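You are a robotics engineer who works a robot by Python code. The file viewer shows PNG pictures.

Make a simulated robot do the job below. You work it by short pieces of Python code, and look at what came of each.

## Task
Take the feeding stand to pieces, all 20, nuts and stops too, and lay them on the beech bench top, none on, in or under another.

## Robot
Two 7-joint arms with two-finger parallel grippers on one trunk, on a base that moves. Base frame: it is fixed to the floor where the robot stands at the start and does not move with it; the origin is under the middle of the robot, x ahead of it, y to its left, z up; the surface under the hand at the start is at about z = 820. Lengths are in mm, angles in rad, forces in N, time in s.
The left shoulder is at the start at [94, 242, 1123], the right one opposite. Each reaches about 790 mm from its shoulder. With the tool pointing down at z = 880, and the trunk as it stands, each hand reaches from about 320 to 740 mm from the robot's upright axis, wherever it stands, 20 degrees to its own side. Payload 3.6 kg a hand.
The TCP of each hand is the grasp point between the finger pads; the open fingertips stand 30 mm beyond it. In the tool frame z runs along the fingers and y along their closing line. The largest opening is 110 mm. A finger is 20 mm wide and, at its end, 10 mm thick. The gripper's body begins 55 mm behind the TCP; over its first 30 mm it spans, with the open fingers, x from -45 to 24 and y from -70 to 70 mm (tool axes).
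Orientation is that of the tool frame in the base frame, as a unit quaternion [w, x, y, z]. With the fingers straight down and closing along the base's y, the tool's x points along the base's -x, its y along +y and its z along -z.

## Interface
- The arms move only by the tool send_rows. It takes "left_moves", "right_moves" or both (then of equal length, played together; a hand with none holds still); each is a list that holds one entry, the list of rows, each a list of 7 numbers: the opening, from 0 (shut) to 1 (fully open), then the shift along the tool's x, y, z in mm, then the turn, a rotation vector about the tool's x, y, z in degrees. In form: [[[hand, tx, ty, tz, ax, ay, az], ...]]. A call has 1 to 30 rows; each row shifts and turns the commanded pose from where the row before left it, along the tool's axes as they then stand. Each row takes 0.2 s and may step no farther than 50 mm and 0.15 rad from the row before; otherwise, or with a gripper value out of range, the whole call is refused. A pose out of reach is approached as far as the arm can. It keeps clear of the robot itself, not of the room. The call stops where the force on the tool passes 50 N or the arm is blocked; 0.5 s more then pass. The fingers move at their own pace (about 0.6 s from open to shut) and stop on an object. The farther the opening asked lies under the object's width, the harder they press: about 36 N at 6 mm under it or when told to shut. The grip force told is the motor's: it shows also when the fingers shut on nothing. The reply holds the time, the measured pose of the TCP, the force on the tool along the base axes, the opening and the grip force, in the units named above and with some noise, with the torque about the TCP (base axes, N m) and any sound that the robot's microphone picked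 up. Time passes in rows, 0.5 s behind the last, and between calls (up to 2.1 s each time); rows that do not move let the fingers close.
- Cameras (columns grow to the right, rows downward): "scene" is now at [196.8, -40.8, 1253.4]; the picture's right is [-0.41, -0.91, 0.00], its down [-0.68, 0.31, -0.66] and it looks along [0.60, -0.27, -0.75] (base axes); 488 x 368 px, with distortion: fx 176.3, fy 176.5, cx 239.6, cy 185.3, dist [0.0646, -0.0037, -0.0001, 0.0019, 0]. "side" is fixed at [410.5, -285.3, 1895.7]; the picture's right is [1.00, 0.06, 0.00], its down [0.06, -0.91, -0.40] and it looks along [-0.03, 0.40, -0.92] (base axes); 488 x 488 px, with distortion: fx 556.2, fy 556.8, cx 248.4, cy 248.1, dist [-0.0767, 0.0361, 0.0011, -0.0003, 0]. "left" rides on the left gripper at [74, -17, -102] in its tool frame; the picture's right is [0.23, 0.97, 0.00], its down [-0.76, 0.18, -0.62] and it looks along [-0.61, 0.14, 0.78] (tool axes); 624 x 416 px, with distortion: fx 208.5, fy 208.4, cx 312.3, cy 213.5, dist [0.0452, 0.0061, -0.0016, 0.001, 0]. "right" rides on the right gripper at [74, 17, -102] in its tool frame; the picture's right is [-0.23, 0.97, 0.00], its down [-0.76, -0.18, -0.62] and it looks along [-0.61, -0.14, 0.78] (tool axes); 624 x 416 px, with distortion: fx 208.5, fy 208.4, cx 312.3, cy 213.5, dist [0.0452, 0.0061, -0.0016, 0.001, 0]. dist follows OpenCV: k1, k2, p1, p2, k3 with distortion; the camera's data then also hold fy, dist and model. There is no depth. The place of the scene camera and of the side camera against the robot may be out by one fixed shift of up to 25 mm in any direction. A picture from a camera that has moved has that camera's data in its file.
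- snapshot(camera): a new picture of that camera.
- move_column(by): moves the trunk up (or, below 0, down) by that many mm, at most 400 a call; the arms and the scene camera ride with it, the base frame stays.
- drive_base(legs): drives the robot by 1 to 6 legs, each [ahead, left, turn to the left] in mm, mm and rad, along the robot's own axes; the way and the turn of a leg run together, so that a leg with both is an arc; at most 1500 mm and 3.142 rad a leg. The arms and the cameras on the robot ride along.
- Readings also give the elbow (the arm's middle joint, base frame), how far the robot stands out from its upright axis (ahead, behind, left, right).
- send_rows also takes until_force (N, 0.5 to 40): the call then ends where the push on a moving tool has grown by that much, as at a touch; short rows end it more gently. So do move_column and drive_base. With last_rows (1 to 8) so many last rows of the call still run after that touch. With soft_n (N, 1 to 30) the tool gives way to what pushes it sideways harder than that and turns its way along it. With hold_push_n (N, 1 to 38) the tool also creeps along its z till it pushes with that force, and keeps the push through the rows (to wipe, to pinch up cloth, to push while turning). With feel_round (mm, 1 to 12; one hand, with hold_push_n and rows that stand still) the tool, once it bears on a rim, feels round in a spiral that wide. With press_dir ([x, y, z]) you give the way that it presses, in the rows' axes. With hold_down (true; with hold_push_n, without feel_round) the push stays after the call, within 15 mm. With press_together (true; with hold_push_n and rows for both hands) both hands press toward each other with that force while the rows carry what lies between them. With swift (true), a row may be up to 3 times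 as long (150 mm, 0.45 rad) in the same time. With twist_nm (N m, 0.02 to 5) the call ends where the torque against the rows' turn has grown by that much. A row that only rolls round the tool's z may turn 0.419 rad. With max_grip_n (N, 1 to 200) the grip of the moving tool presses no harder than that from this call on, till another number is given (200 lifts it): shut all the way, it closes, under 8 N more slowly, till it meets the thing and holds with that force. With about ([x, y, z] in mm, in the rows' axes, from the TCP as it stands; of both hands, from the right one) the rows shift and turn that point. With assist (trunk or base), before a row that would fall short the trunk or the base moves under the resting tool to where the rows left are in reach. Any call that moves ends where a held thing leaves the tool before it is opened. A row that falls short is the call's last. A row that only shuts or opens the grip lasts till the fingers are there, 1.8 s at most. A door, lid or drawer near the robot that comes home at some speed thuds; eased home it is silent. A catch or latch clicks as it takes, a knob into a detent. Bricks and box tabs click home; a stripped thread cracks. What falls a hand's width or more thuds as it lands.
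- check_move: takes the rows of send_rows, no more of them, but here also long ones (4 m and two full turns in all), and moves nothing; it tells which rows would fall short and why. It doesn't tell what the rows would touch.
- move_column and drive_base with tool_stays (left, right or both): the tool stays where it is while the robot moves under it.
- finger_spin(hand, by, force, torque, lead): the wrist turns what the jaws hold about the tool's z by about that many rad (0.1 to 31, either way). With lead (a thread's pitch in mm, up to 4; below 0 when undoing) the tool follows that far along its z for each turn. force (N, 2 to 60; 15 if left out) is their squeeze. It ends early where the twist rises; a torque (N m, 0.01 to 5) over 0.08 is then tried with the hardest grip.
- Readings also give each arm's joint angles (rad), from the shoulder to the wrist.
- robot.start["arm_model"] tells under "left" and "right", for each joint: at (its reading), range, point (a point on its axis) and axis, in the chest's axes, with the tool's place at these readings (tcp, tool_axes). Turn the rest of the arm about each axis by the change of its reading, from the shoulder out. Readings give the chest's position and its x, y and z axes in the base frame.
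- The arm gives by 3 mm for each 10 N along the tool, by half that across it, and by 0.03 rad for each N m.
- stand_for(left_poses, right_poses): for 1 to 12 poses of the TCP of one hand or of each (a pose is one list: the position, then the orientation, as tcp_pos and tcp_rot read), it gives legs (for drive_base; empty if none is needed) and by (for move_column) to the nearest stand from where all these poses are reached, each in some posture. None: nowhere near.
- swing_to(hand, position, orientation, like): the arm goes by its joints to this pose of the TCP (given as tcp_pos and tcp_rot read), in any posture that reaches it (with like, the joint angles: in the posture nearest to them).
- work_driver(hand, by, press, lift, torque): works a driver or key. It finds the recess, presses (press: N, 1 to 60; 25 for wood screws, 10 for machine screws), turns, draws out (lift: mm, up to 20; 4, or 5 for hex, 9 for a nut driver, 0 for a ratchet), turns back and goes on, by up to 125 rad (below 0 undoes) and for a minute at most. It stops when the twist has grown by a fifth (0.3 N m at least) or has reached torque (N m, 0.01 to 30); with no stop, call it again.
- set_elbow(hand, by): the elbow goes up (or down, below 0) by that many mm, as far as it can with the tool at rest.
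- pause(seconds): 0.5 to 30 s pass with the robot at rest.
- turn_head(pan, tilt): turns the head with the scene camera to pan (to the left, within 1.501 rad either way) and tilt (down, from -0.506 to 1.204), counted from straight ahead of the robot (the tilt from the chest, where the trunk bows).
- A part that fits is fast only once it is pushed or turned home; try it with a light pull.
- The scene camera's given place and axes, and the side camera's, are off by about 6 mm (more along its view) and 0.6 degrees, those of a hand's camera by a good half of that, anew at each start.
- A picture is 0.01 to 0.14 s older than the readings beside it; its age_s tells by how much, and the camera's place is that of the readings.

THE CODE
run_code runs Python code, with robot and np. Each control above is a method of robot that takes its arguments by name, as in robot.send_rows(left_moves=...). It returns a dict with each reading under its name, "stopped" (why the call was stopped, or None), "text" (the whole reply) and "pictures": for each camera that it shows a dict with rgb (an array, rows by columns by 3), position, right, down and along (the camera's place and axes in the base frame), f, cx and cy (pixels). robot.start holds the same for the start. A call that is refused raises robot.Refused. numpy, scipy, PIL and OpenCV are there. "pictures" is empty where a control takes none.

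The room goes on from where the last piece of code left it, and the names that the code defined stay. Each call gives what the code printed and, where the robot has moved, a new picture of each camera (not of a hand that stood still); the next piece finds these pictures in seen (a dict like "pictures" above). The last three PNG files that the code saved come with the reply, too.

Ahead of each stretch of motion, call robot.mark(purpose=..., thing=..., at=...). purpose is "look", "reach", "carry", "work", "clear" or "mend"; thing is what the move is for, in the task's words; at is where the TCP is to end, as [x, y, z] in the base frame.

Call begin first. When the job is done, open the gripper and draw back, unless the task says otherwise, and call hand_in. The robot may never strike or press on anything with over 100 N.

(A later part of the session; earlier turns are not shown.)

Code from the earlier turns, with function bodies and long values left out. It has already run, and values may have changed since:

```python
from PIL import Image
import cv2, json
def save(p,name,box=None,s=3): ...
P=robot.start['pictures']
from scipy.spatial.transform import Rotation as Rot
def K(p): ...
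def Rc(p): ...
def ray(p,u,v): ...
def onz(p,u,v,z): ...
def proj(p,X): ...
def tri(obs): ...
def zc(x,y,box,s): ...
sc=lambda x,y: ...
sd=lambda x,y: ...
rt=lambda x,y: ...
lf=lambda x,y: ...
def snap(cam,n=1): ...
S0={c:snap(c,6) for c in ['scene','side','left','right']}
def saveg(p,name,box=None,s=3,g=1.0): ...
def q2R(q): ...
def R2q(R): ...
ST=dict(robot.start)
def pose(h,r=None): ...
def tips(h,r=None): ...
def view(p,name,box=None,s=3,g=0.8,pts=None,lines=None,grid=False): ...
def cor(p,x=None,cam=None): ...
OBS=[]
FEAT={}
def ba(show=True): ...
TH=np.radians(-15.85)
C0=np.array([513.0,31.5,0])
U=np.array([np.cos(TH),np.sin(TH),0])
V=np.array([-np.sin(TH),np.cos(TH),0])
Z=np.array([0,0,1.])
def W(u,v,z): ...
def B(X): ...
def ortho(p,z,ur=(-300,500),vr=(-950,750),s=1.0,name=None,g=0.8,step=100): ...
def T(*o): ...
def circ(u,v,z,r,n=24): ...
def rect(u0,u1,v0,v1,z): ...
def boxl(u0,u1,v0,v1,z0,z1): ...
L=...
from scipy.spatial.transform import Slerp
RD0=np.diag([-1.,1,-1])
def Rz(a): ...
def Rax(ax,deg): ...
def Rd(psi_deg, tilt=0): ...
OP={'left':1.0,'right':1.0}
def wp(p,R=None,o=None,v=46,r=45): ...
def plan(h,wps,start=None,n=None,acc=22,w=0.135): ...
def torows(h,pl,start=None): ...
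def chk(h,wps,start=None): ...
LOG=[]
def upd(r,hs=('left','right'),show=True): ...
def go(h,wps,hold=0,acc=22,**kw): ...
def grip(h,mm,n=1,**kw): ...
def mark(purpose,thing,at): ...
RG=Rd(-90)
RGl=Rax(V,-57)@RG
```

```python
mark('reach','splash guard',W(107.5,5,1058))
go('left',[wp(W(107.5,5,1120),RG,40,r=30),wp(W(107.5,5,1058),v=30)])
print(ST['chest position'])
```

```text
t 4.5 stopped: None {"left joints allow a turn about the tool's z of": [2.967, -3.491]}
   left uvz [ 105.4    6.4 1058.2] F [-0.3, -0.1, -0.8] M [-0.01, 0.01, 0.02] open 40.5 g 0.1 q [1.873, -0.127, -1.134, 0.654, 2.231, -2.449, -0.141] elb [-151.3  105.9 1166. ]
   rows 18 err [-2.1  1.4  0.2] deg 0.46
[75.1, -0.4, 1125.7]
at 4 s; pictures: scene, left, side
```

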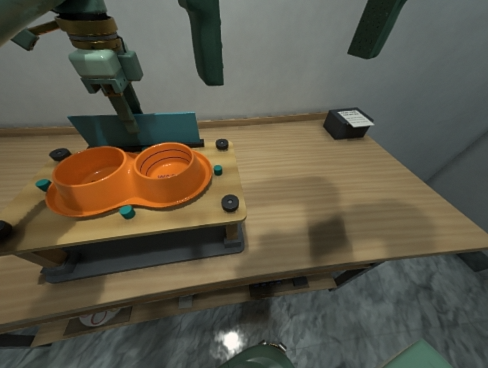

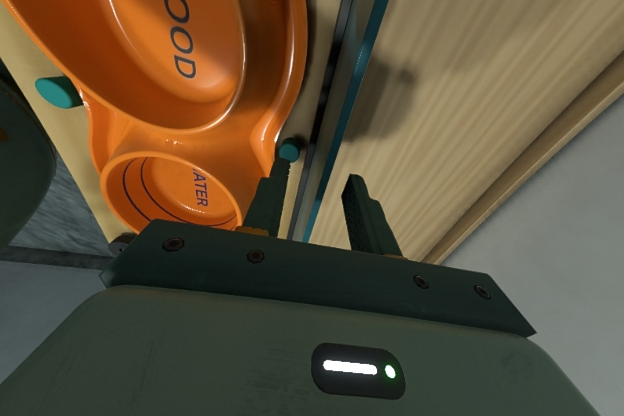

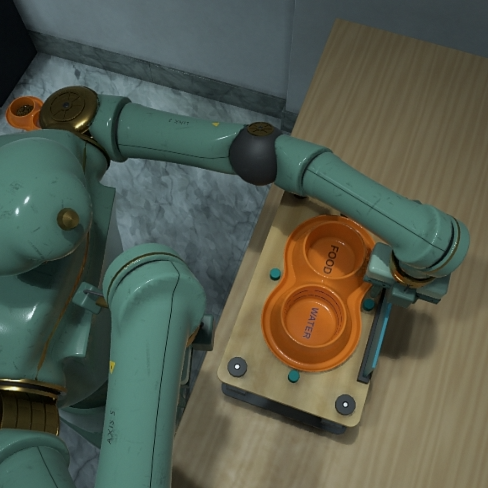

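```python
print(ST['text'])
def cur(c,n=3): return cor(snap(c,n))
pl1=cur('left')
L=boxl(105,110,-120,120,970,1050.7)+[circ(83,0,984.5,9),circ(-83,0,984.5,9),circ(0,60,1017,50),circ(0,-60,1017,50)]
view(pl1,'a.png',(20,0,420,270),4,.7,pts=tips('left'),lines=L)
view(cur('scene'),'b.png',(40,60,220,180),7,.7,pts=tips('left'));
```

```text
time_s: 4.5
left_tcp_pos: [616.2, 8.9, 1058.2]
left_tcp_rot: [-0.002, 0.796, 0.605, -0.002]
left_contact_force: [-0.3, -0.1, -0.8]
left_wrist_torque: [-0.01, 0.01, 0.02]
left_opening: 40.5
left_grip_force: 0.1
left_joint angles: [1.873, -0.127, -1.134, 0.654, 2.231, -2.449, -0.141]
left_elbow: [396.4, 174.7, 1166.0]
right_tcp_pos: [319.0, -139.0, 1226.6]
right_tcp_rot: [-0.001, 0.0, 1.0, 0.0]
right_contact_force: [0.4, -0.6, 0.9]
right_wrist_torque: [-0.01, -0.01, 0.01]
right_opening: 110.1
right_grip_force: 0.0
right_joint angles: [2.512, 0.641, -1.349, 1.957, -1.655, 2.416, -2.534]
right_elbow: [285.4, -403.8, 1306.0]
left joints allow a turn about the tool's z of: [2.967, -3.491]
trunk travel left (down, up): [-240.0, 523.0]
robot x, y, heading: [0.5, 1.3, 0.002]
stands out: [678.0, 270.0, 301.0, 472.0]
chest position: [75.1, -0.4, 1125.7]
chest axes: [[0.9783, 0.0, -0.2073], [0.0, 1.0, 0.0001], [0.2073, -0.0001, 0.9783]]
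head pan, tilt: [-0.426, 0.845]
at 4 s; pictures: a.png, b.png
```

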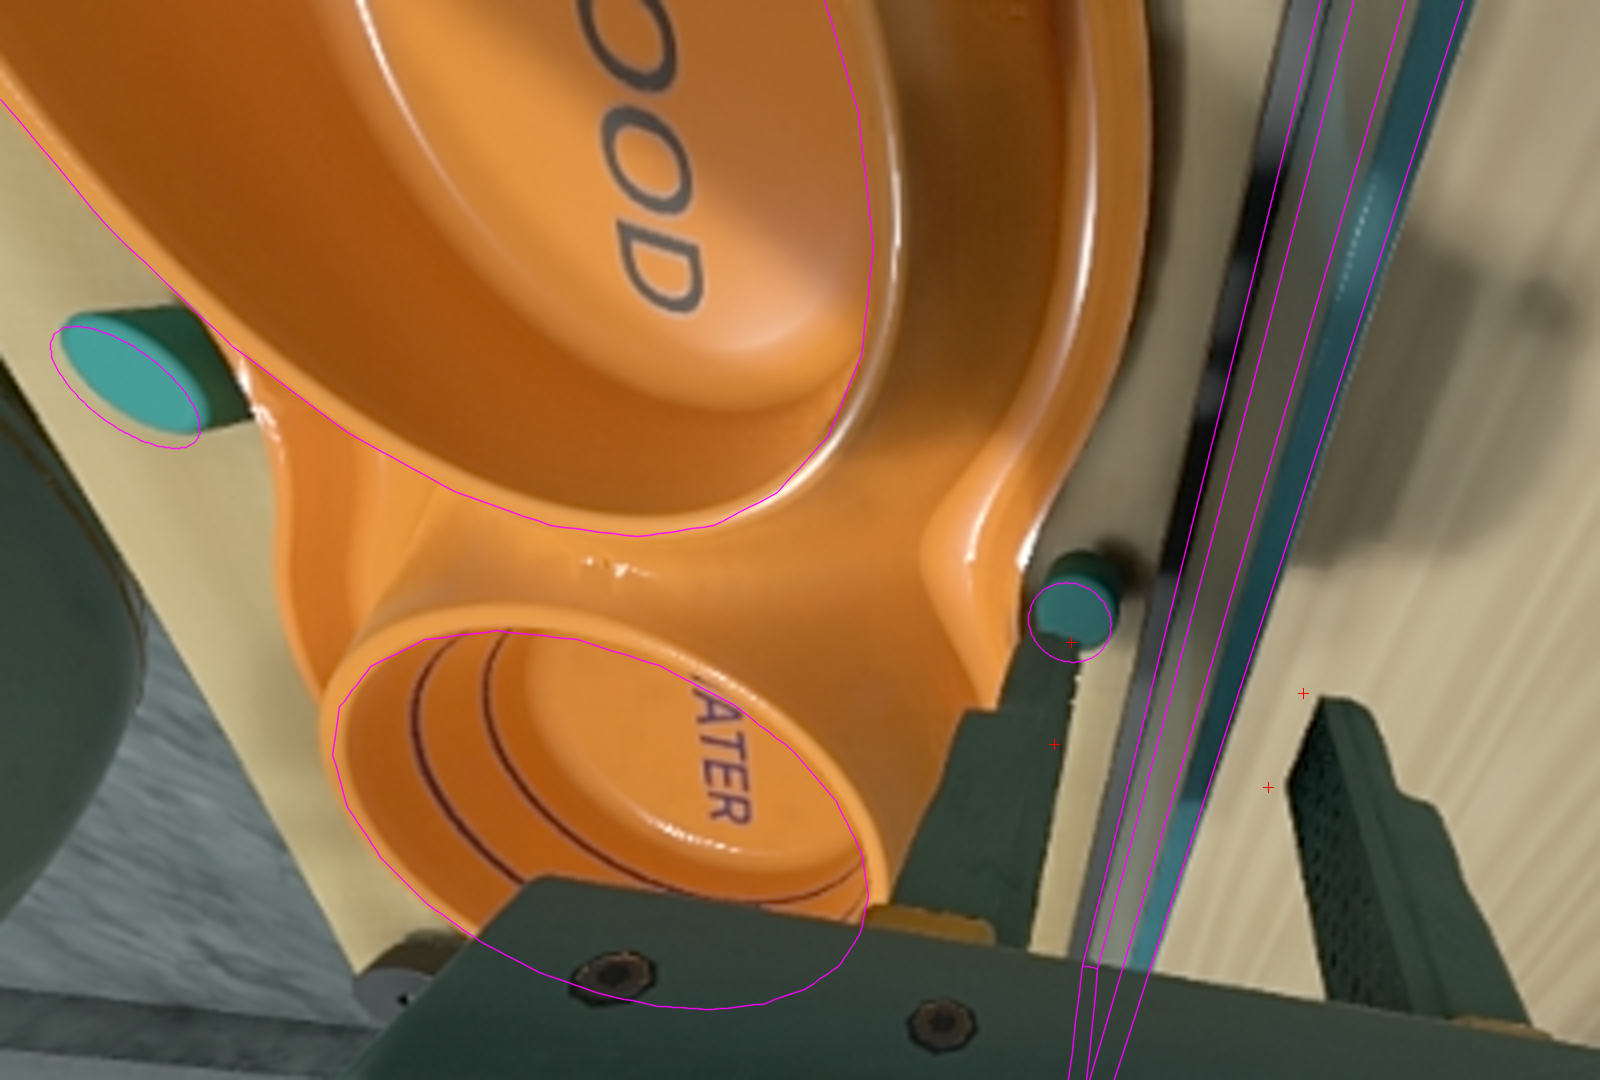

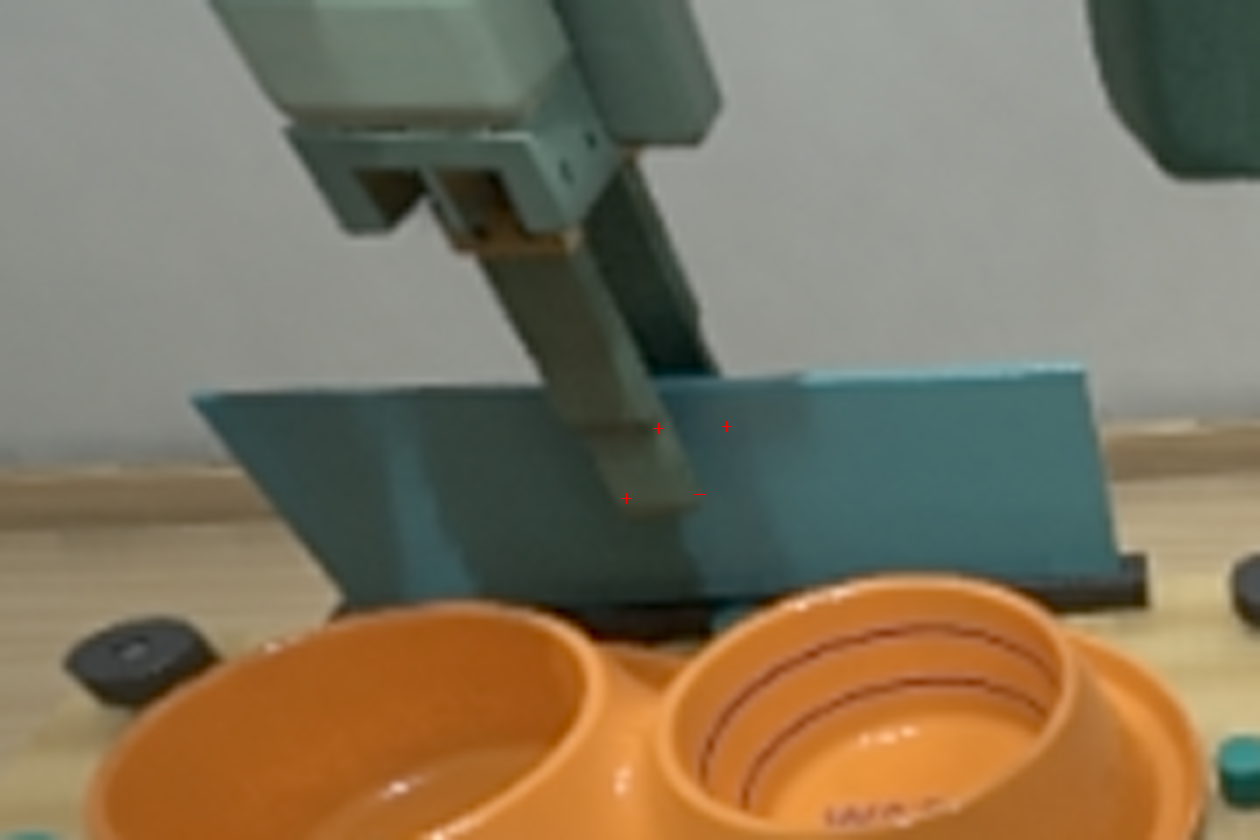

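```python
MOUNT={}
for h in('left','right'):
    p,R=pose(h,robot.start);c=P[h]
    MOUNT[h]=(R.T@(c['position']-p),R.T@Rc(c).T); print(h,MOUNT[h][0],MOUNT[h][1].T*1000)
def campose(p):
    p=p.get('raw',p);t,M=MOUNT[p['cam']];R=Rc(p).T@np.linalg.inv(M);R=Rot.from_matrix(R).as_matrix();return p['position']-R@t,R
for i in range(3):
    p,R=campose(snap('left'));print(B(p),np.degrees(Rot.from_matrix(R@RG.T).as_rotvec()))
s=dict(seen['left']);s['cam']='left';print(B(campose(s)[0]))
for i in range(2):
    p,R=campose(snap('right'));print(p,np.degrees(Rot.from_matrix(R@RD0.T).as_rotvec()))
p,R=pose('left');print(B(p),np.degrees(Rot.from_matrix(R@RG.T).as_rotvec()))
```

```text
left [  73.3  -18.  -103.2] [[ 230.9  973.     0.2]
 [-761.1  180.7 -622.9]
 [-606.1  143.7  782.3]]
right [  73.3   16.9 -101.1] [[-225.9  974.2   -0.9]
 [-760.4 -176.8 -624.9]
 [-609.  -140.5  780.7]]
[ 107.6    7.1 1058.3] [0.  0.2 0.2]
[ 107.6    7.1 1058.3] [0.  0.2 0.2]
[ 107.6    7.1 1058.3] [0.  0.2 0.2]
[ 107.6    7.1 1058.3]
[ 319.  -139.  1226.8] [ 0.   0.2 -0. ]
[ 319.  -139.  1226.8] [ 0.   0.2 -0. ]
[ 105.4    6.4 1058.2] [0.  0.3 0.3]
at 4 s; pictures: none, as the robot has not moved
```

```python
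grip('left',0,1,max_grip_n=30)
p,R=pose('left')
mark('work','splash guard',p+[0,0,22])
go('left',[wp(p+[0,0,22],v=5)],until_force=18)
```

```text
t 6.0 stopped: None {'left_mean force': [0.12, 0.01, 0.67], 'right_mean force': [-0.05, -0.07, 0.11], "left joints allow a turn about the tool's z of": [2.967, -3.491]}
   left uvz [ 106.8    6.1 1060. ] F [0.6, -0.1, 2.0] M [0.0, -0.08, -0.01] open 4.2 g 36.0 q [1.873, -0.119, -1.133, 0.674, 2.231, -2.447, -0.136] elb [-150.2  110.7 1163.4]
t 7.3 stopped: None {"left joints allow a turn about the tool's z of": [2.967, -3.491]}
   left uvz [ 106.8    5.7 1081.2] F [0.5, 0.5, -0.7] M [-0.01, 0.01, 0.01] open 4.2 g 36.3 q [1.927, -0.155, -1.124, 0.583, 2.264, -2.487, -0.147] elb [-149.9   97.  1177.9]
   rows 5 err [ 0.  -0.4 -0.8] deg 0.11
at 7 s; pictures: scene, left, side
```

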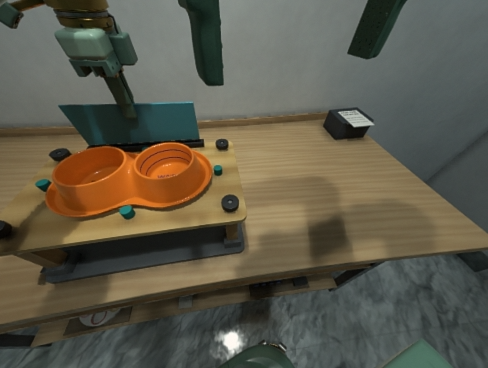

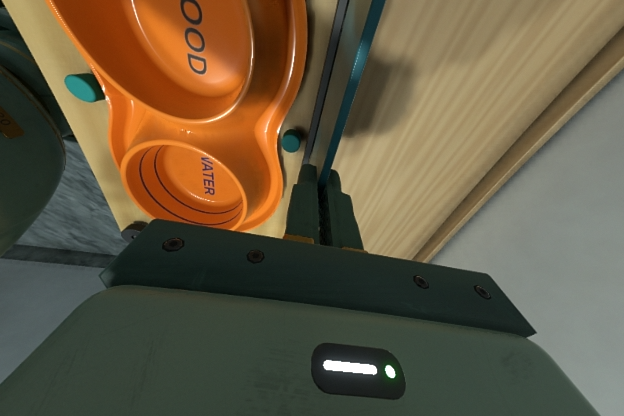

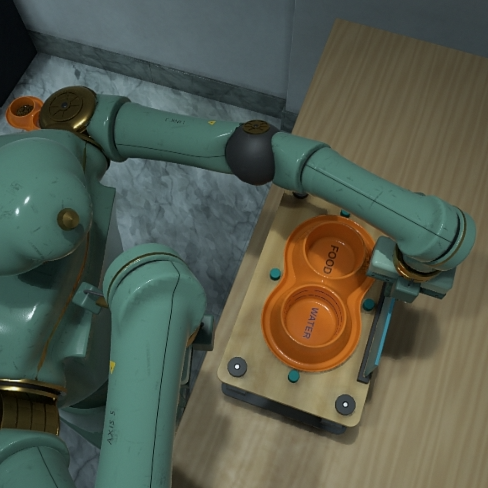

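```python
def mk(sgn):
    r=np.array([0.2286*sgn,0.9735,0]);a=np.array([-0.6072,0.1426*sgn,0.7817]);a/=np.linalg.norm(a);r-=a*(a@r);r/=np.linalg.norm(r)
    return np.array([73.6,-17.2*sgn,-101.7]),np.array([r,np.cross(a,r),a]).T
MOUNT={'left':mk(1),'right':mk(-1)}
CMD={}
def sync(h):
    CMD[h]=campose(snap(h)); p,R=pose(h)
    print('sync',h,B(CMD[h][0]),'vs reading',R.T@(CMD[h][0]-p),1000*Rot.from_matrix(R.T@CMD[h][1]).as_rotvec())
    return CMD[h]
def upd(r,hs=('left','right'),show=True):
    for k,v in r.items():
        if k!='pictures': ST[k]=v
    LOG.append({k:v for k,v in r.items() if k!='pictures'})
    if show:
        ex={k:v for k,v in r.items() if k not in robot.start and not(('mean force' in k or 'allow' in k) and not any(k.startswith(h) for h in hs))}
        print('t',r.get('time_s'),'stopped:',r['stopped'],ex or '')
        for h in hs: print('  ',h,'uvz',B(ST[h+'_tcp_pos']),'F',ST[h+'_contact_force'],'M',ST[h+'_wrist_torque'],'open',ST[h+'_opening'],'g',ST[h+'_grip_force'],'q',ST[h+'_joint angles'],'elb',B(ST[h+'_elbow']))
    return r
def go(h,wps,hold=0,acc=22,then=None,**kw):
    pl=plan(h,wps,CMD[h],acc=acc);rows=torows(h,pl,CMD[h]);rows+=[[rows[-1][0],0,0,0,0,0,0]]*hold
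    if then is not None: rows+=[[then/110,0,0,0,0,0,0]]
    for i in range(0,len(rows),30):
        r=robot.send_rows(**{h+'_moves':[rows[i:i+30]]},**kw);OP[h]=rows[i:i+30][-1][0];upd(r,(h,))
        if r['stopped']: break
    p,R=pose(h);print('   rows',len(rows),'err',B(p)-B(pl[-1][0]),'deg %.2f'%np.degrees(Rot.from_matrix(R.T@pl[-1][1]).magnitude()))
    CMD[h]=(p,R) if r['stopped'] else pl[-1][:2]
    return r
def must(r): assert not r['stopped'], r['stopped']
def touch(h,d=15,f=3,v=2.0):
    p,R=CMD[h]; return go(h,[wp(p-Z*d,v=v)],until_force=f)
sync('left');sync('right')
mark('carry','splash guard',W(166,350,872))
must(go('left',[wp(W(106,60,1098),v=40),wp(W(135,345,1060),Rax(V,-45)@RG,r=60),wp(W(166,350,882),RGl)]))
r=touch('left',18,3);print(r['text'][:300])
```

```text
sync left [ 106.7    4.4 1083.1] vs reading [-1.3 -0.1 -1.9] [ 0.7 -2.   2. ]
sync right [-140.7 -217.7 1225.6] vs reading [2.5 0.7 0.1] [ 0.2  0.5 -3.4]
t 10.7 stopped: None {"left joints allow a turn about the tool's z of": [1.571, -6.283]}
   left uvz [166.3 353.1 879.7] F [0.5, 0.1, -1.1] M [0.03, 0.04, 0.01] open 4.2 g 36.0 q [1.124, 0.545, -0.625, 1.002, 1.194, -0.81, -1.571] elb [-278.5  294.8  975.6]
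   rows 14 err [ 0.3  3.1 -2.3] deg 0.30
t 12.8 stopped: stopped in row 8 (left hand): the force on the tool changed by as much as was asked; the commanded pose now lies on the row's line, as far along as the tool got {"left joints allow a turn about the tool's z of": [1.396, -6.283], 'stopped in row 8 (left hand)': "the force on the tool changed by as much as was asked; the commanded pose now lies on the row's line, as far along as the tool got"}
   left uvz [166.6 353.7 871. ] F [-0.3, -1.6, 0.6] M [-0.03, -0.07, 0.02] open 4.2 g 35.8 q [1.112, 0.538, -0.623, 0.983, 1.199, -0.775, -1.604] elb [-276.3  291.2  967.8]
   rows 10 err [0.6 3.7 7. ] deg 0.37
time_s: 12.8
left_tcp_pos: [769.9, 326.2, 871.0]
left_tcp_rot: [0.383, 0.701, 0.528, 0.289]
left_contact_force: [-0.3, -1.6, 0.6]
left_wrist_torque: [-0.03, -0.07, 0.02]
left_opening: 4.2
left_grip_force: 35.8
left_joint angles: [1.112, 0.538, -0.623, 0.983, 1.199, -0.775, -1.604]
left_elbow: [326.7
at 13 s; pictures: scene, left, side
```

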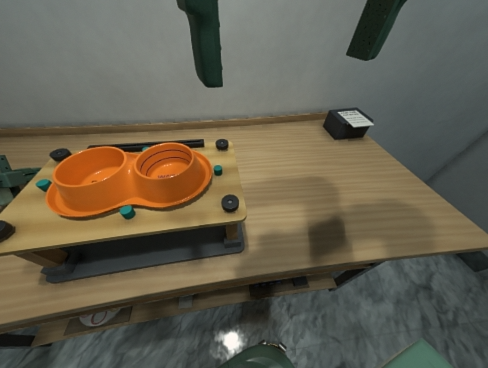

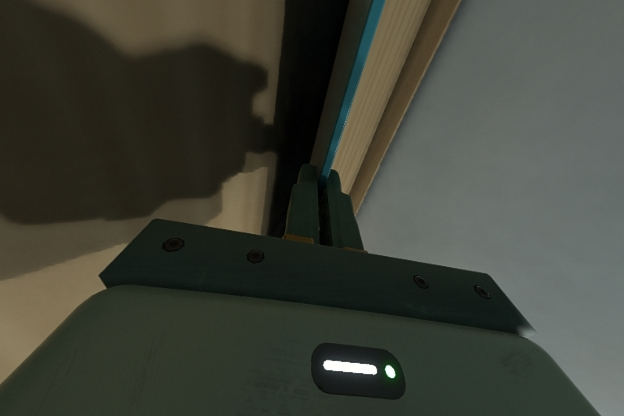

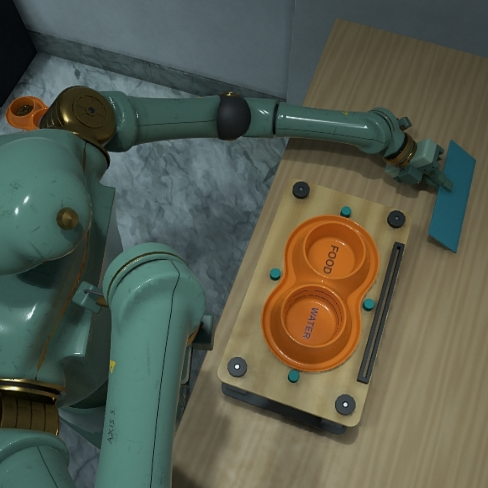

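```python
def sync(h): CMD[h]=pose(h); return CMD[h]
sync('right')
p,R=CMD['left']
mark('clear','splash guard',p-U*42)
grip('left',50)
must(go('left',[wp(p-U*42,v=12)]))
pg=cur('left',1); sg=cur('side',1)
view(pg,'a.png',None,2,.6);view(sg,'b.png',(380,120,488,270),6,.7);
```

```text
t 13.7 stopped: None {'left_mean force': [-0.13, 0.46, -0.32], "left joints allow a turn about the tool's z of": [1.396, -6.283]}
   left uvz [166.3 352.8 869.4] F [0.6, 0.3, -0.8] M [-0.02, -0.02, 0.01] open 50.1 g 0.1 q [1.114, 0.534, -0.623, 0.977, 1.199, -0.775, -1.606] elb [-276.1  290.1  969.3]
t 15.1 stopped: None {"left joints allow a turn about the tool's z of": [1.745, -6.283]}
   left uvz [123.7 351.5 869.6] F [0.2, -0.3, -0.1] M [-0.04, 0.0, 0.06] open 50.1 g 0.0 q [0.976, 0.668, -0.599, 1.244, 1.154, -0.812, -1.442] elb [-324.8  312.9  957.1]
   rows 5 err [-0.9 -2.2 -1.4] deg 0.00
at 15 s; pictures: scene, left, side, a.png, b.png
```

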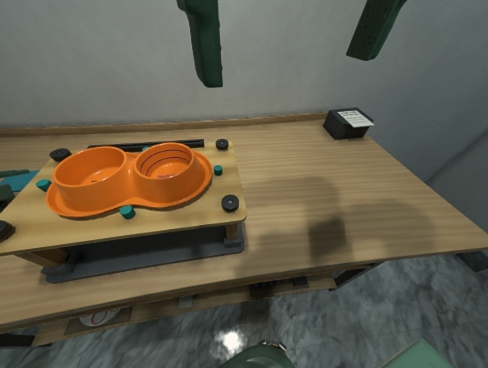

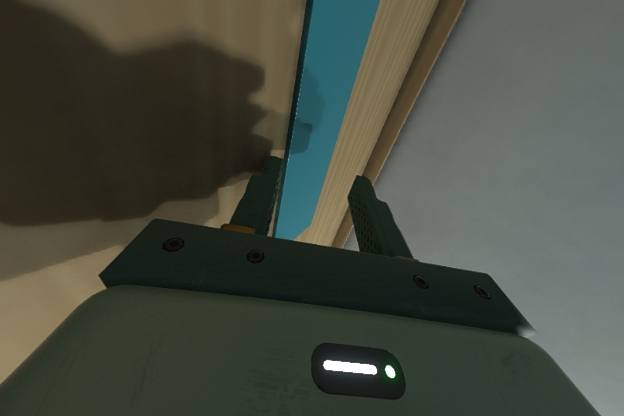

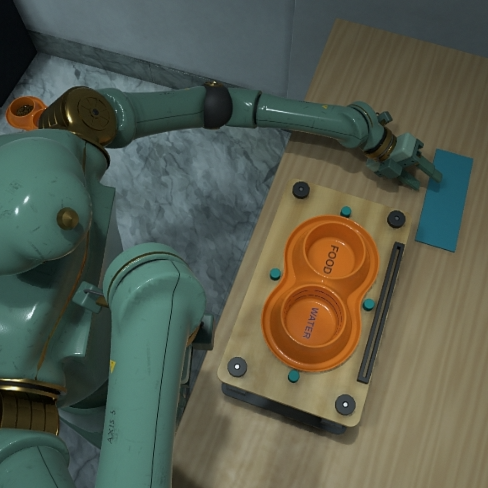

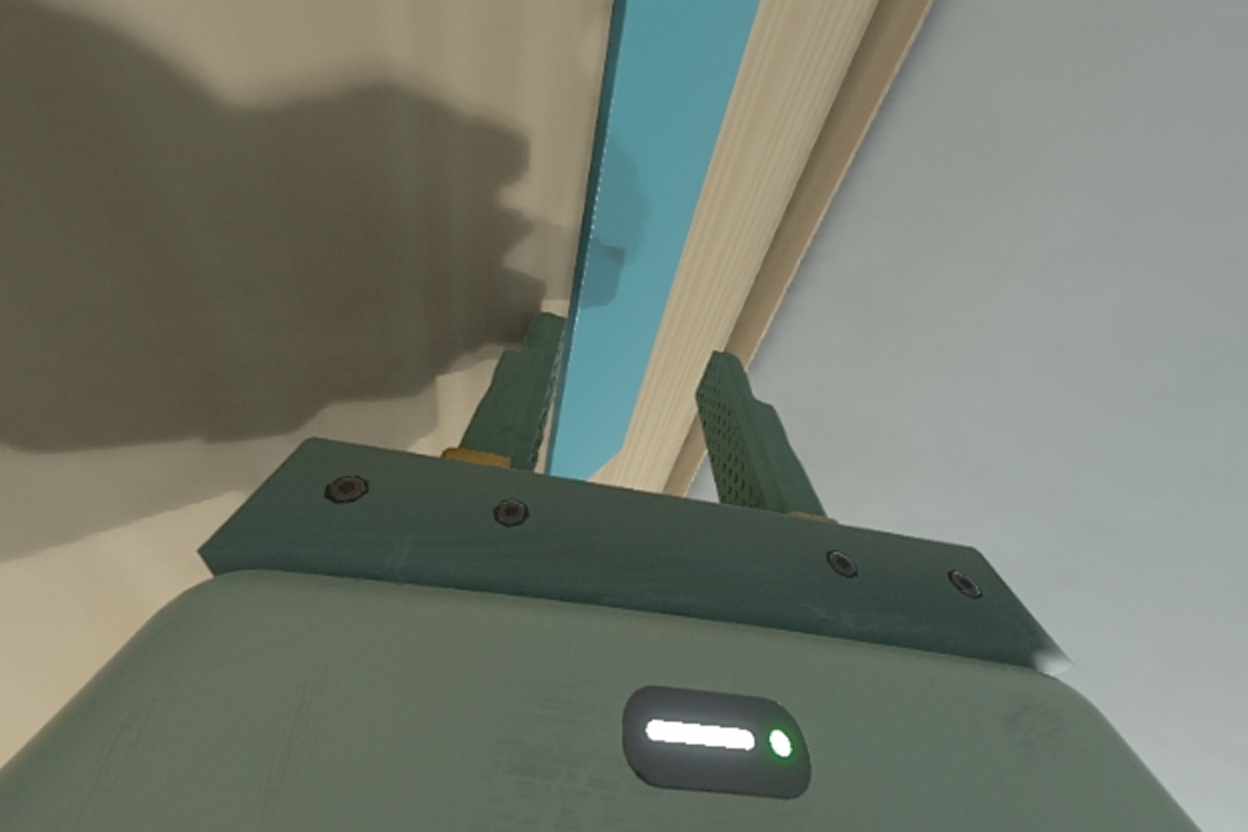

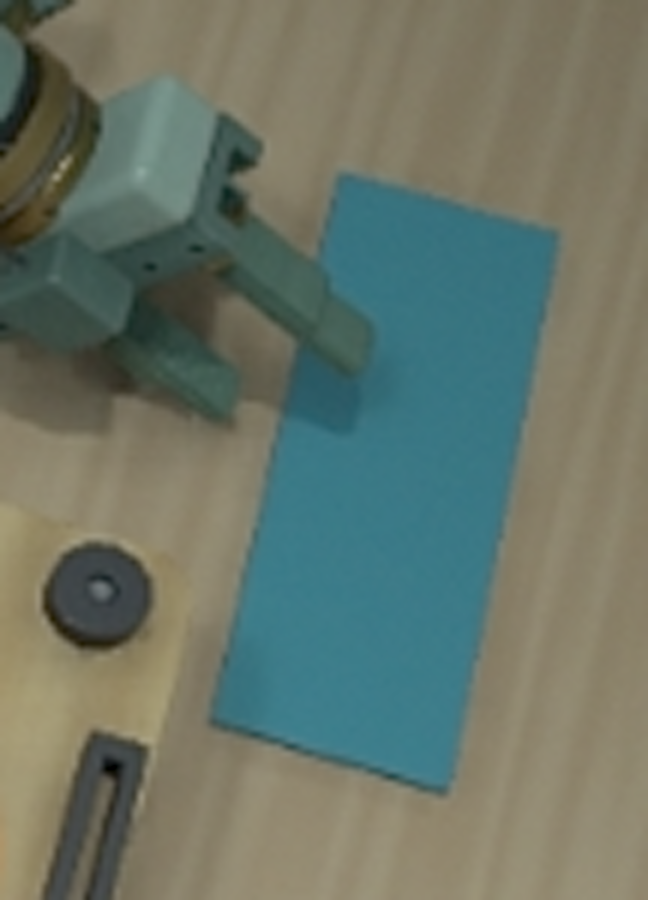

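```python
def blend(h,k=0.5):
    p,R=pose(h);c,S=CMD[h]
    CMD[h]=(c+k*(p-c),S@Rot.from_rotvec(k*Rot.from_matrix(S.T@R).as_rotvec()).as_matrix())
blend('left',0.7)
mark('reach','rear left nut',W(89.5,171.5,1001))
must(go('left',[wp(W(100,335,1045),Rax(V,-12)@RG,52,r=60),wp(W(89.5,171.5,1045),RG,r=15),wp(W(89.5,171.5,1024),v=15)]))
```

```text
t 17.9 stopped: None {"left joints allow a turn about the tool's z of": [2.793, -3.84]}
   left uvz [  90.7  171.4 1024.7] F [-0.3, -0.3, 0.2] M [0.0, -0.02, 0.0] open 50.1 g 0.2 q [1.752, 0.264, -1.101, 0.906, 2.218, -2.478, -0.302] elb [-179.9  226.7 1127.2]
   rows 13 err [ 1.2 -0.1  0.7] deg 0.36
at 18 s; pictures: scene, left, side
```

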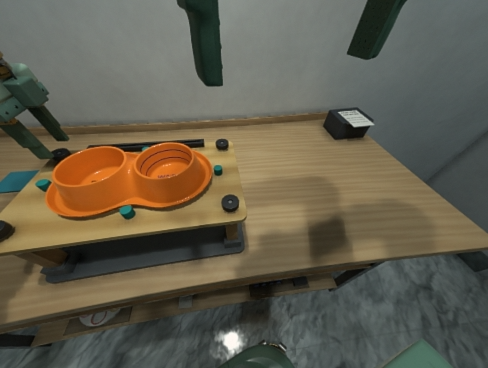

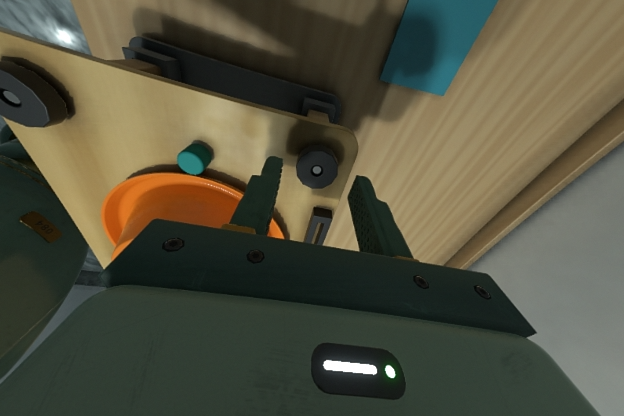

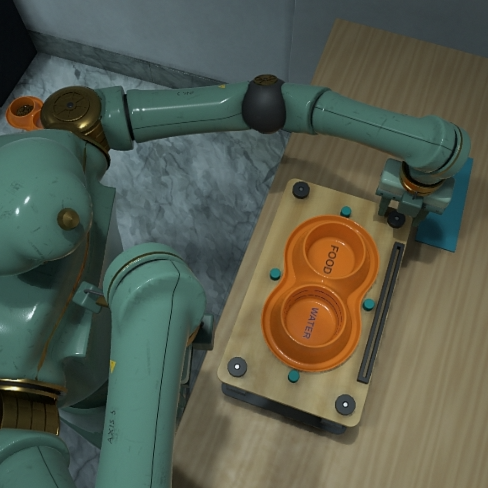

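```python
def setpose(p,ps):
    t,M=MOUNT[p['cam']];p['position']=ps[0]+ps[1]@t;p['right'],p['down'],p['along']=(ps[1]@M).T;p['tcp']=ps;return p
def cur(c,n=3):
    p=snap(c,n)
    if c in MOUNT: setpose(p,CMD[c])
    return cor(p)
def ctips(h,w=None,ps=None):
    p,R=ps or CMD[h];w=(w or ST[h+'_opening'])/2
    return np.array([p+R@np.array([x,y,30]) for y in(-w,w) for x in (-10,10)])
for h in('left','right'): setpose(P[h],pose(h,robot.start));setpose(S0[h],pose(h,robot.start))
blend('left',0.25)
ba()
pl2=cur('left')
NUT={k:(su*89.7,sv*171.8) for k,su,sv in[('FL',-1,1),('BL',1,1),('FR',-1,-1),('BR',1,-1)]}
L=[circ(*NUT[k],z,r) for k in NUT for z,r in((983,16.5),(983,3),(968,16.5))]+[circ(0,156.4,984.5,9),circ(0,156.4,968,9),rect(-120,120,-200,200,968)]
view(pl2,'a.png',(160,80,400,250),6.5,.6,pts=ctips('left'),lines=L)
view(pl2,'b.png',(0,20,360,180),4.4,.5)
```

```text
scene [ 1.  -6.  10.1] [  0.2   0.3   3.7   5.7  -4.9 -14.7]
side [ 4.4  2.6 -3.8] [  0.2   0.9   3.4   1.9  -2.2 -19.7]
left [1.1 0.4 1.9] [-3.1  0.9  2.5  0.  -0.  -0. ]
right [ 2.3 -0.6 -3.6] [-0.3  0.1 -1.1 -0.  -0.   0. ]
nutBL [646.1 171.9 982.5] [1.5 0.9 2. ]
nutBR [ 552.7 -158.4  981.7] [1.6 1.  2.1]
nutFL [474.5 221.9 981.9] [0.7 0.8 1.9]
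nutFR [ 379.4 -109.4  983.2] [1.2 0.8 2.4]
stopB [592.8   8.5 983.4] [1.1 0.8 1.5]
stopF [432.9  53.5 985.2] [1.1 1.  2.1]
stopL [555.6 181.8 983.5] [0.9 0.7 1.7]
stopR [ 470.  -119.1  985. ] [1.4 0.8 2.1]
big [] rms 0.4466445915819058
at 18 s; pictures: a.png, b.png
```

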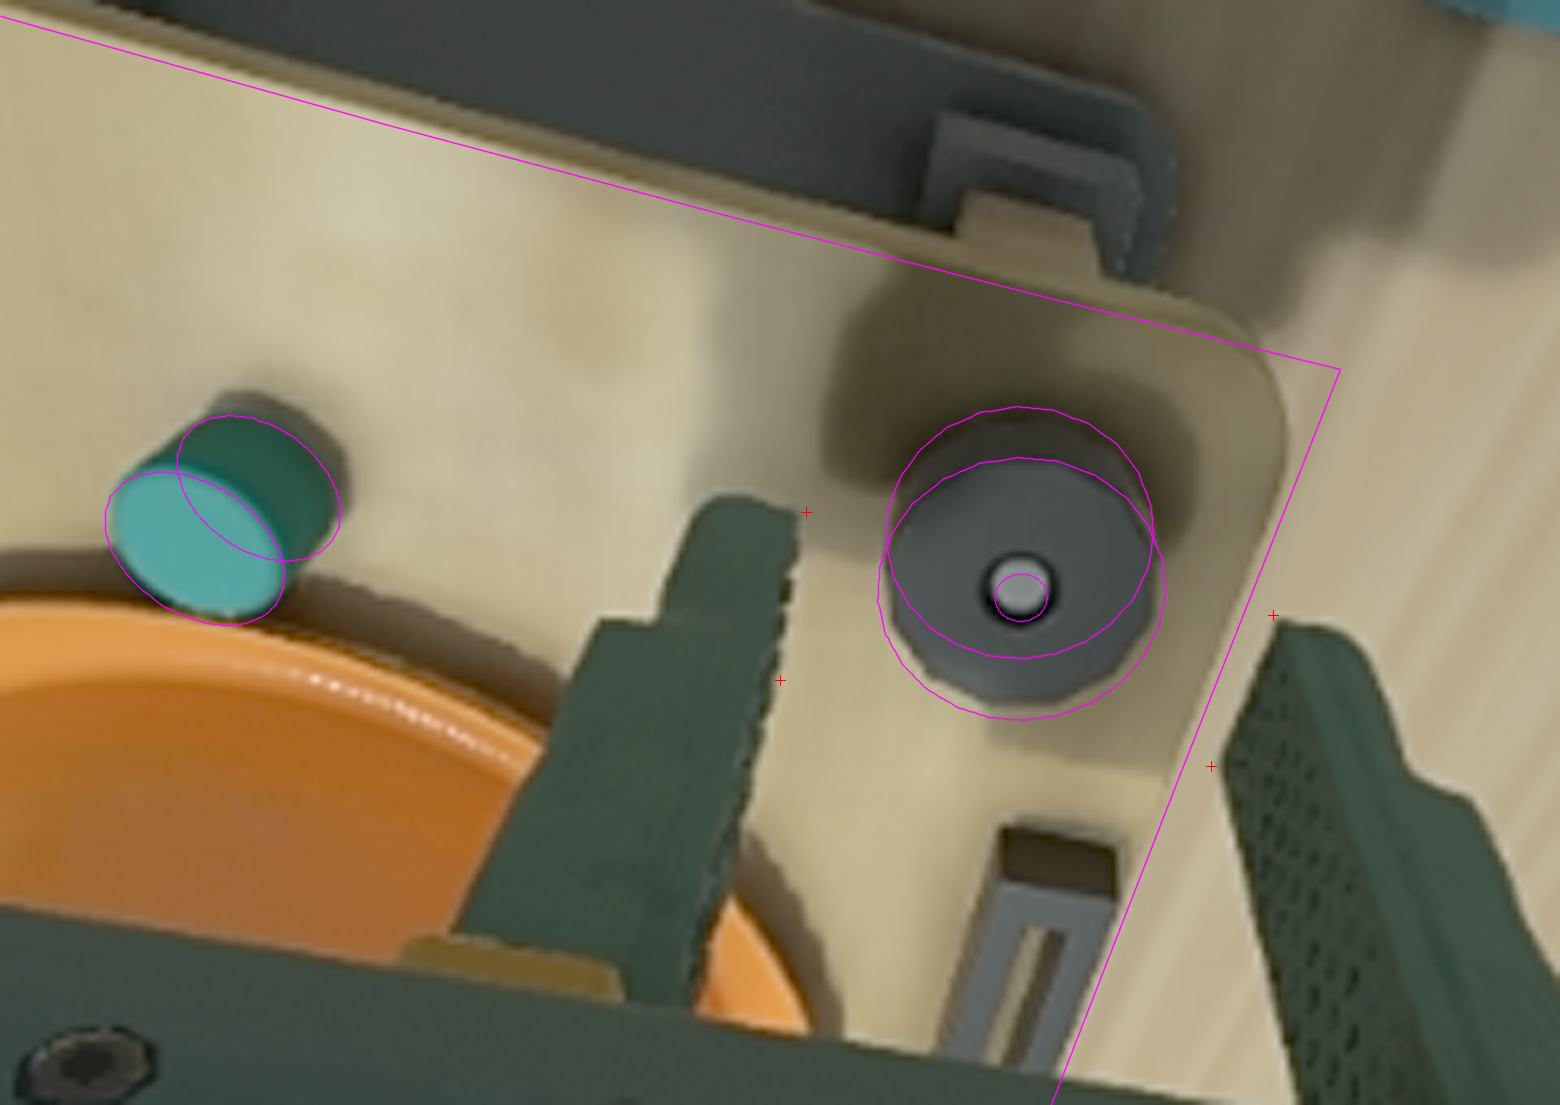

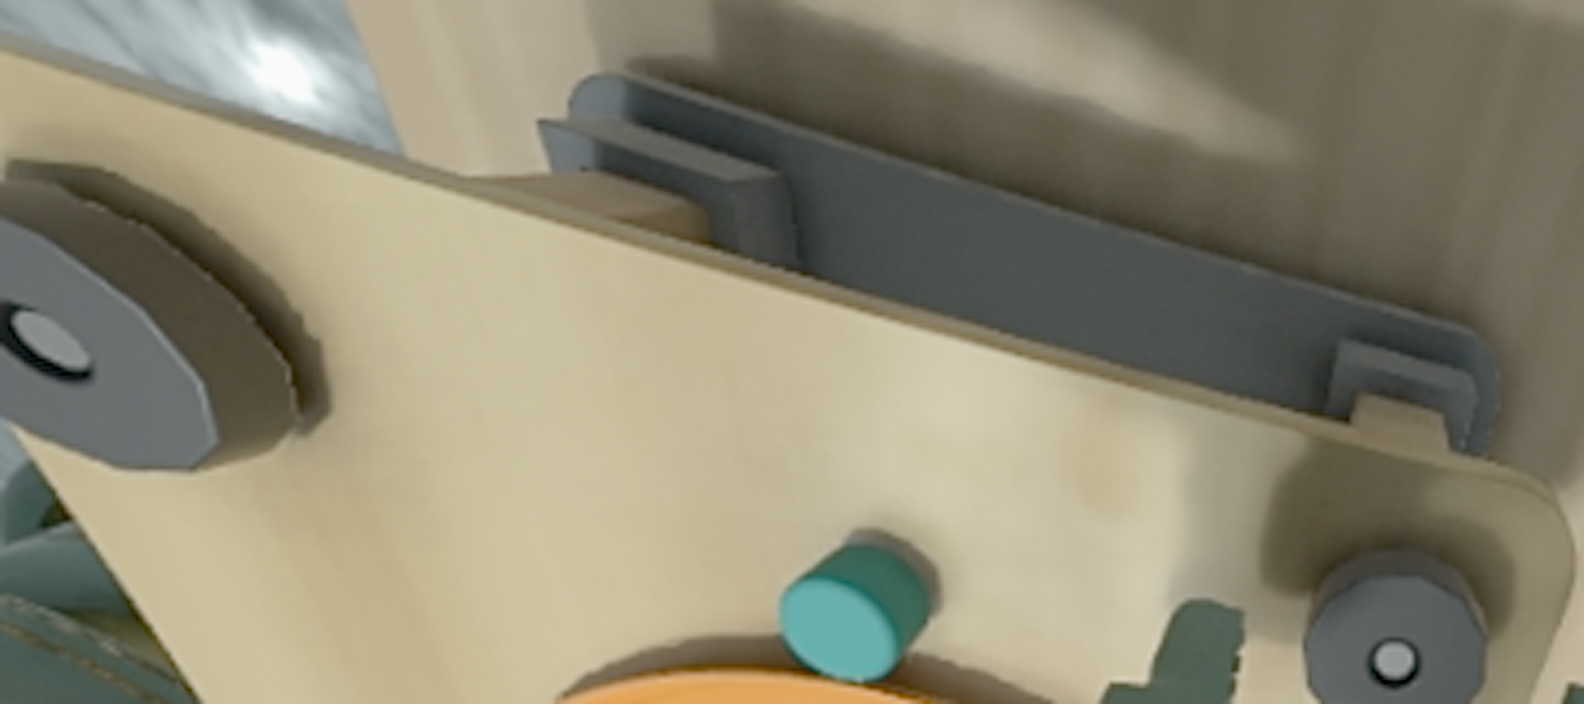

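```python
r2=pl2['raw']
OBS+= [(r2,'nutBL',*zc(1019,586,(160,80),6.5),0.7),(r2,'stopL',*zc(196,542,(160,80),6.5),0.7),(r2,'nutFL',*zc(50,340,(0,20),4.4),1.5)]
tl=ctips('left',112,pose('left',robot.start));tr=ctips('right',112,pose('right',robot.start))
i0=[i for i,o in enumerate(OBS) if not isinstance(o[1],str)]
for i,X in zip(i0[:11],list(tl)+list(tr)+list(tr[[0,1,3]])): OBS[i]=(OBS[i][0],X)+OBS[i][2:]
for X,(x,y) in zip(ctips('left',52.1),[(774,680),(798,512),(1222,765),(1282,620)]): OBS.append((r2,X,*zc(x,y,(160,80),6.5),0.5))
PRI=[lambda F:[(F['nut'+a][2]-F['nutBL'][2])/.3 for a in('FL','FR','BR')],lambda F:[(F['stop'+a][2]-F['stopL'][2])/.3 for a in 'FBR']]
ba()
for k in FEAT: print(k,B(FEAT[k]))
pl2=cor(pl2)
print(B(CMD['left'][0]),B(onz(pl2,*zc(1019,586,(160,80),6.5),FEAT['nutBL'][2])))
for z in (964,966,968): print(z,'deck edge',B(onz(pl2,*zc(600,168,(160,80),6.5),z)),B(onz(pl2,*zc(1240,600,(160,80),6.5),z)),'stop base',B(onz(pl2,*zc(340,505,(160,80),6.5),z)))
```

```text
scene [ 0.  -8.3 10.2] [  0.2   0.5   3.4   4.5  -3.5 -14.5]
side [ 3.5  4.1 -2.6] [  0.3   1.    3.2   2.8  -3.  -18.9]
left [ 1.2 -5.4  0.3] [-4.2  1.1  1.  -0.  -0.   0. ]
right [ 1.   1.3 -2.4] [ 0.1  0.6 -3.2 -0.   0.   0. ]
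nutBL [646.1 173.  981.8] [0.5 0.5 0.8]
nutBR [ 552.7 -158.4  981.8] [1.1 0.8 0.8]
nutFL [473.6 222.5 981.8] [0.5 0.5 0.8]
nutFR [ 379.2 -109.2  981.8] [0.8 0.7 0.8]
stopB [592.5   9.  983.5] [0.7 0.6 0.7]
stopF [432.9  54.7 983.6] [0.7 0.6 0.8]
stopL [555.  182.6 983.5] [0.5 0.4 0.7]
stopR [ 470.2 -119.   983.5] [0.9 0.7 0.8]
big [] rms 0.4648182842132336
nutBL [ 89.4 172.4 981.8]
nutBR [  90.  -171.8  981.8]
nutFL [-90.  173.  981.8]
nutFR [ -90.3 -171.9  981.8]
stopB [ 82.7   0.  983.5]
stopF [-83.4   0.5 983.6]
stopL [ -0.9 156.8 983.5]
stopR [  -0.1 -156.5  983.5]
[  89.8  171.5 1024.2] [ 89.2 172.7 981.8]
964 deck edge [ 36.3 200.6 964. ] [120.5 168.7 964. ] stop base [  7.  154.7 964. ]
966 deck edge [ 36.7 201.1 966. ] [119.9 169.6 966. ] stop base [  7.8 155.8 966. ]
968 deck edge [ 37.1 201.6 968. ] [119.2 170.5 968. ] stop base [  8.6 156.9 968. ]
at 18 s; pictures: none, as the robot has not moved
```

```python
NUT={k:tuple(B(FEAT['nut'+k])[:2]) for k in NUT}
must(go('left',[wp(W(*NUT['BL'],1000),RG,v=12)]))
mark('work','rear left nut',W(*NUT['BL'],1012))
r=upd(robot.finger_spin(hand='left',by=-19,force=20,torque=0.6,lead=-1.25),('left',));print(r['text'])
pl3=snap('left',2);setpose(pl3,pose('left'));pl3=cor(pl3)
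view(pl3,'a.png',(160,80,400,250),6,.6,lines=[circ(*NUT['BL'],981.8,15.5),rect(-120,120,-200,200,967)])
view(cur('side',1),'b.png',(200,100,488,450),3);
```

```text
t 18.9 stopped: None {"left joints allow a turn about the tool's z of": [2.793, -3.84]}
   left uvz [  90.2  173.4 1001.3] F [0.5, 0.3, -0.1] M [0.02, 0.01, -0.02] open 50.1 g 0.0 q [1.696, 0.278, -1.086, 0.939, 2.149, -2.428, -0.333] elb [-183.6  231.1 1111. ]
   rows 3 err [0.8 1.  1.3] deg 0.36
t 60.7 stopped: None {'left_mean force': [0.45, 0.28, -1.28], 'fingers rolled': -19.007, 'strokes': 7}
   left uvz [  88.4  172.1 1004.7] F [-0.3, 0.2, 1.0] M [-0.01, 0.01, -0.02] open 48.0 g 0.0 q [1.972, 0.332, -1.707, 0.953, 2.409, -1.976, 2.705] elb [-192.6  242.4 1176.1]
time_s: 60.7
left_tcp_pos: [645.0, 172.9, 1004.7]
left_tcp_rot: [0.001, -0.661, 0.75, 0.0]
left_contact_force: [-0.3, 0.2, 1.0]
left_mean force: [0.45, 0.28, -1.28]
left_wrist_torque: [-0.01, 0.01, -0.02]
left_opening: 48.0
left_grip_force: 0.0
left_joint angles: [1.972, 0.332, -1.707, 0.953, 2.409, -1.976, 2.705]
left_elbow: [393.9, 317.3, 1176.1]
right_tcp_pos: [319.4, -138.9, 1226.1]
right_tcp_rot: [-0.001, 0.0, 1.0, 0.0]
right_contact_force: [0.5, -0.5, 0.2]
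right_mean force: [0.03, -0.4, -0.03]
right_wrist_torque: [0.0, -0.01, 0.0]
right_opening: 110.1
right_grip_force: 0.1
right_joint angles: [2.51, 0.639, -1.347, 1.958, -1.655, 2.414, -2.531]
right_elbow: [290.0, -406.4, 1304.9]
trunk travel left (down, up): [-240.0, 523.0]
robot x, y, heading: [0.5, 1.3, 0.002]
stands out: [705.0, 270.0, 386.0, 471.0]
chest position: [76.5, -0.7, 1126.7]
chest axes: [[0.9783, 0.0, -0.2074], [0.0, 1.0, 0.0], [0.2074, 0.0, 0.9783]]
head pan, tilt: [-0.426, 0.845]
fingers rolled: -19.007
strokes: 7
at 61 s; pictures: scene, left, side, a.png, b.png
```

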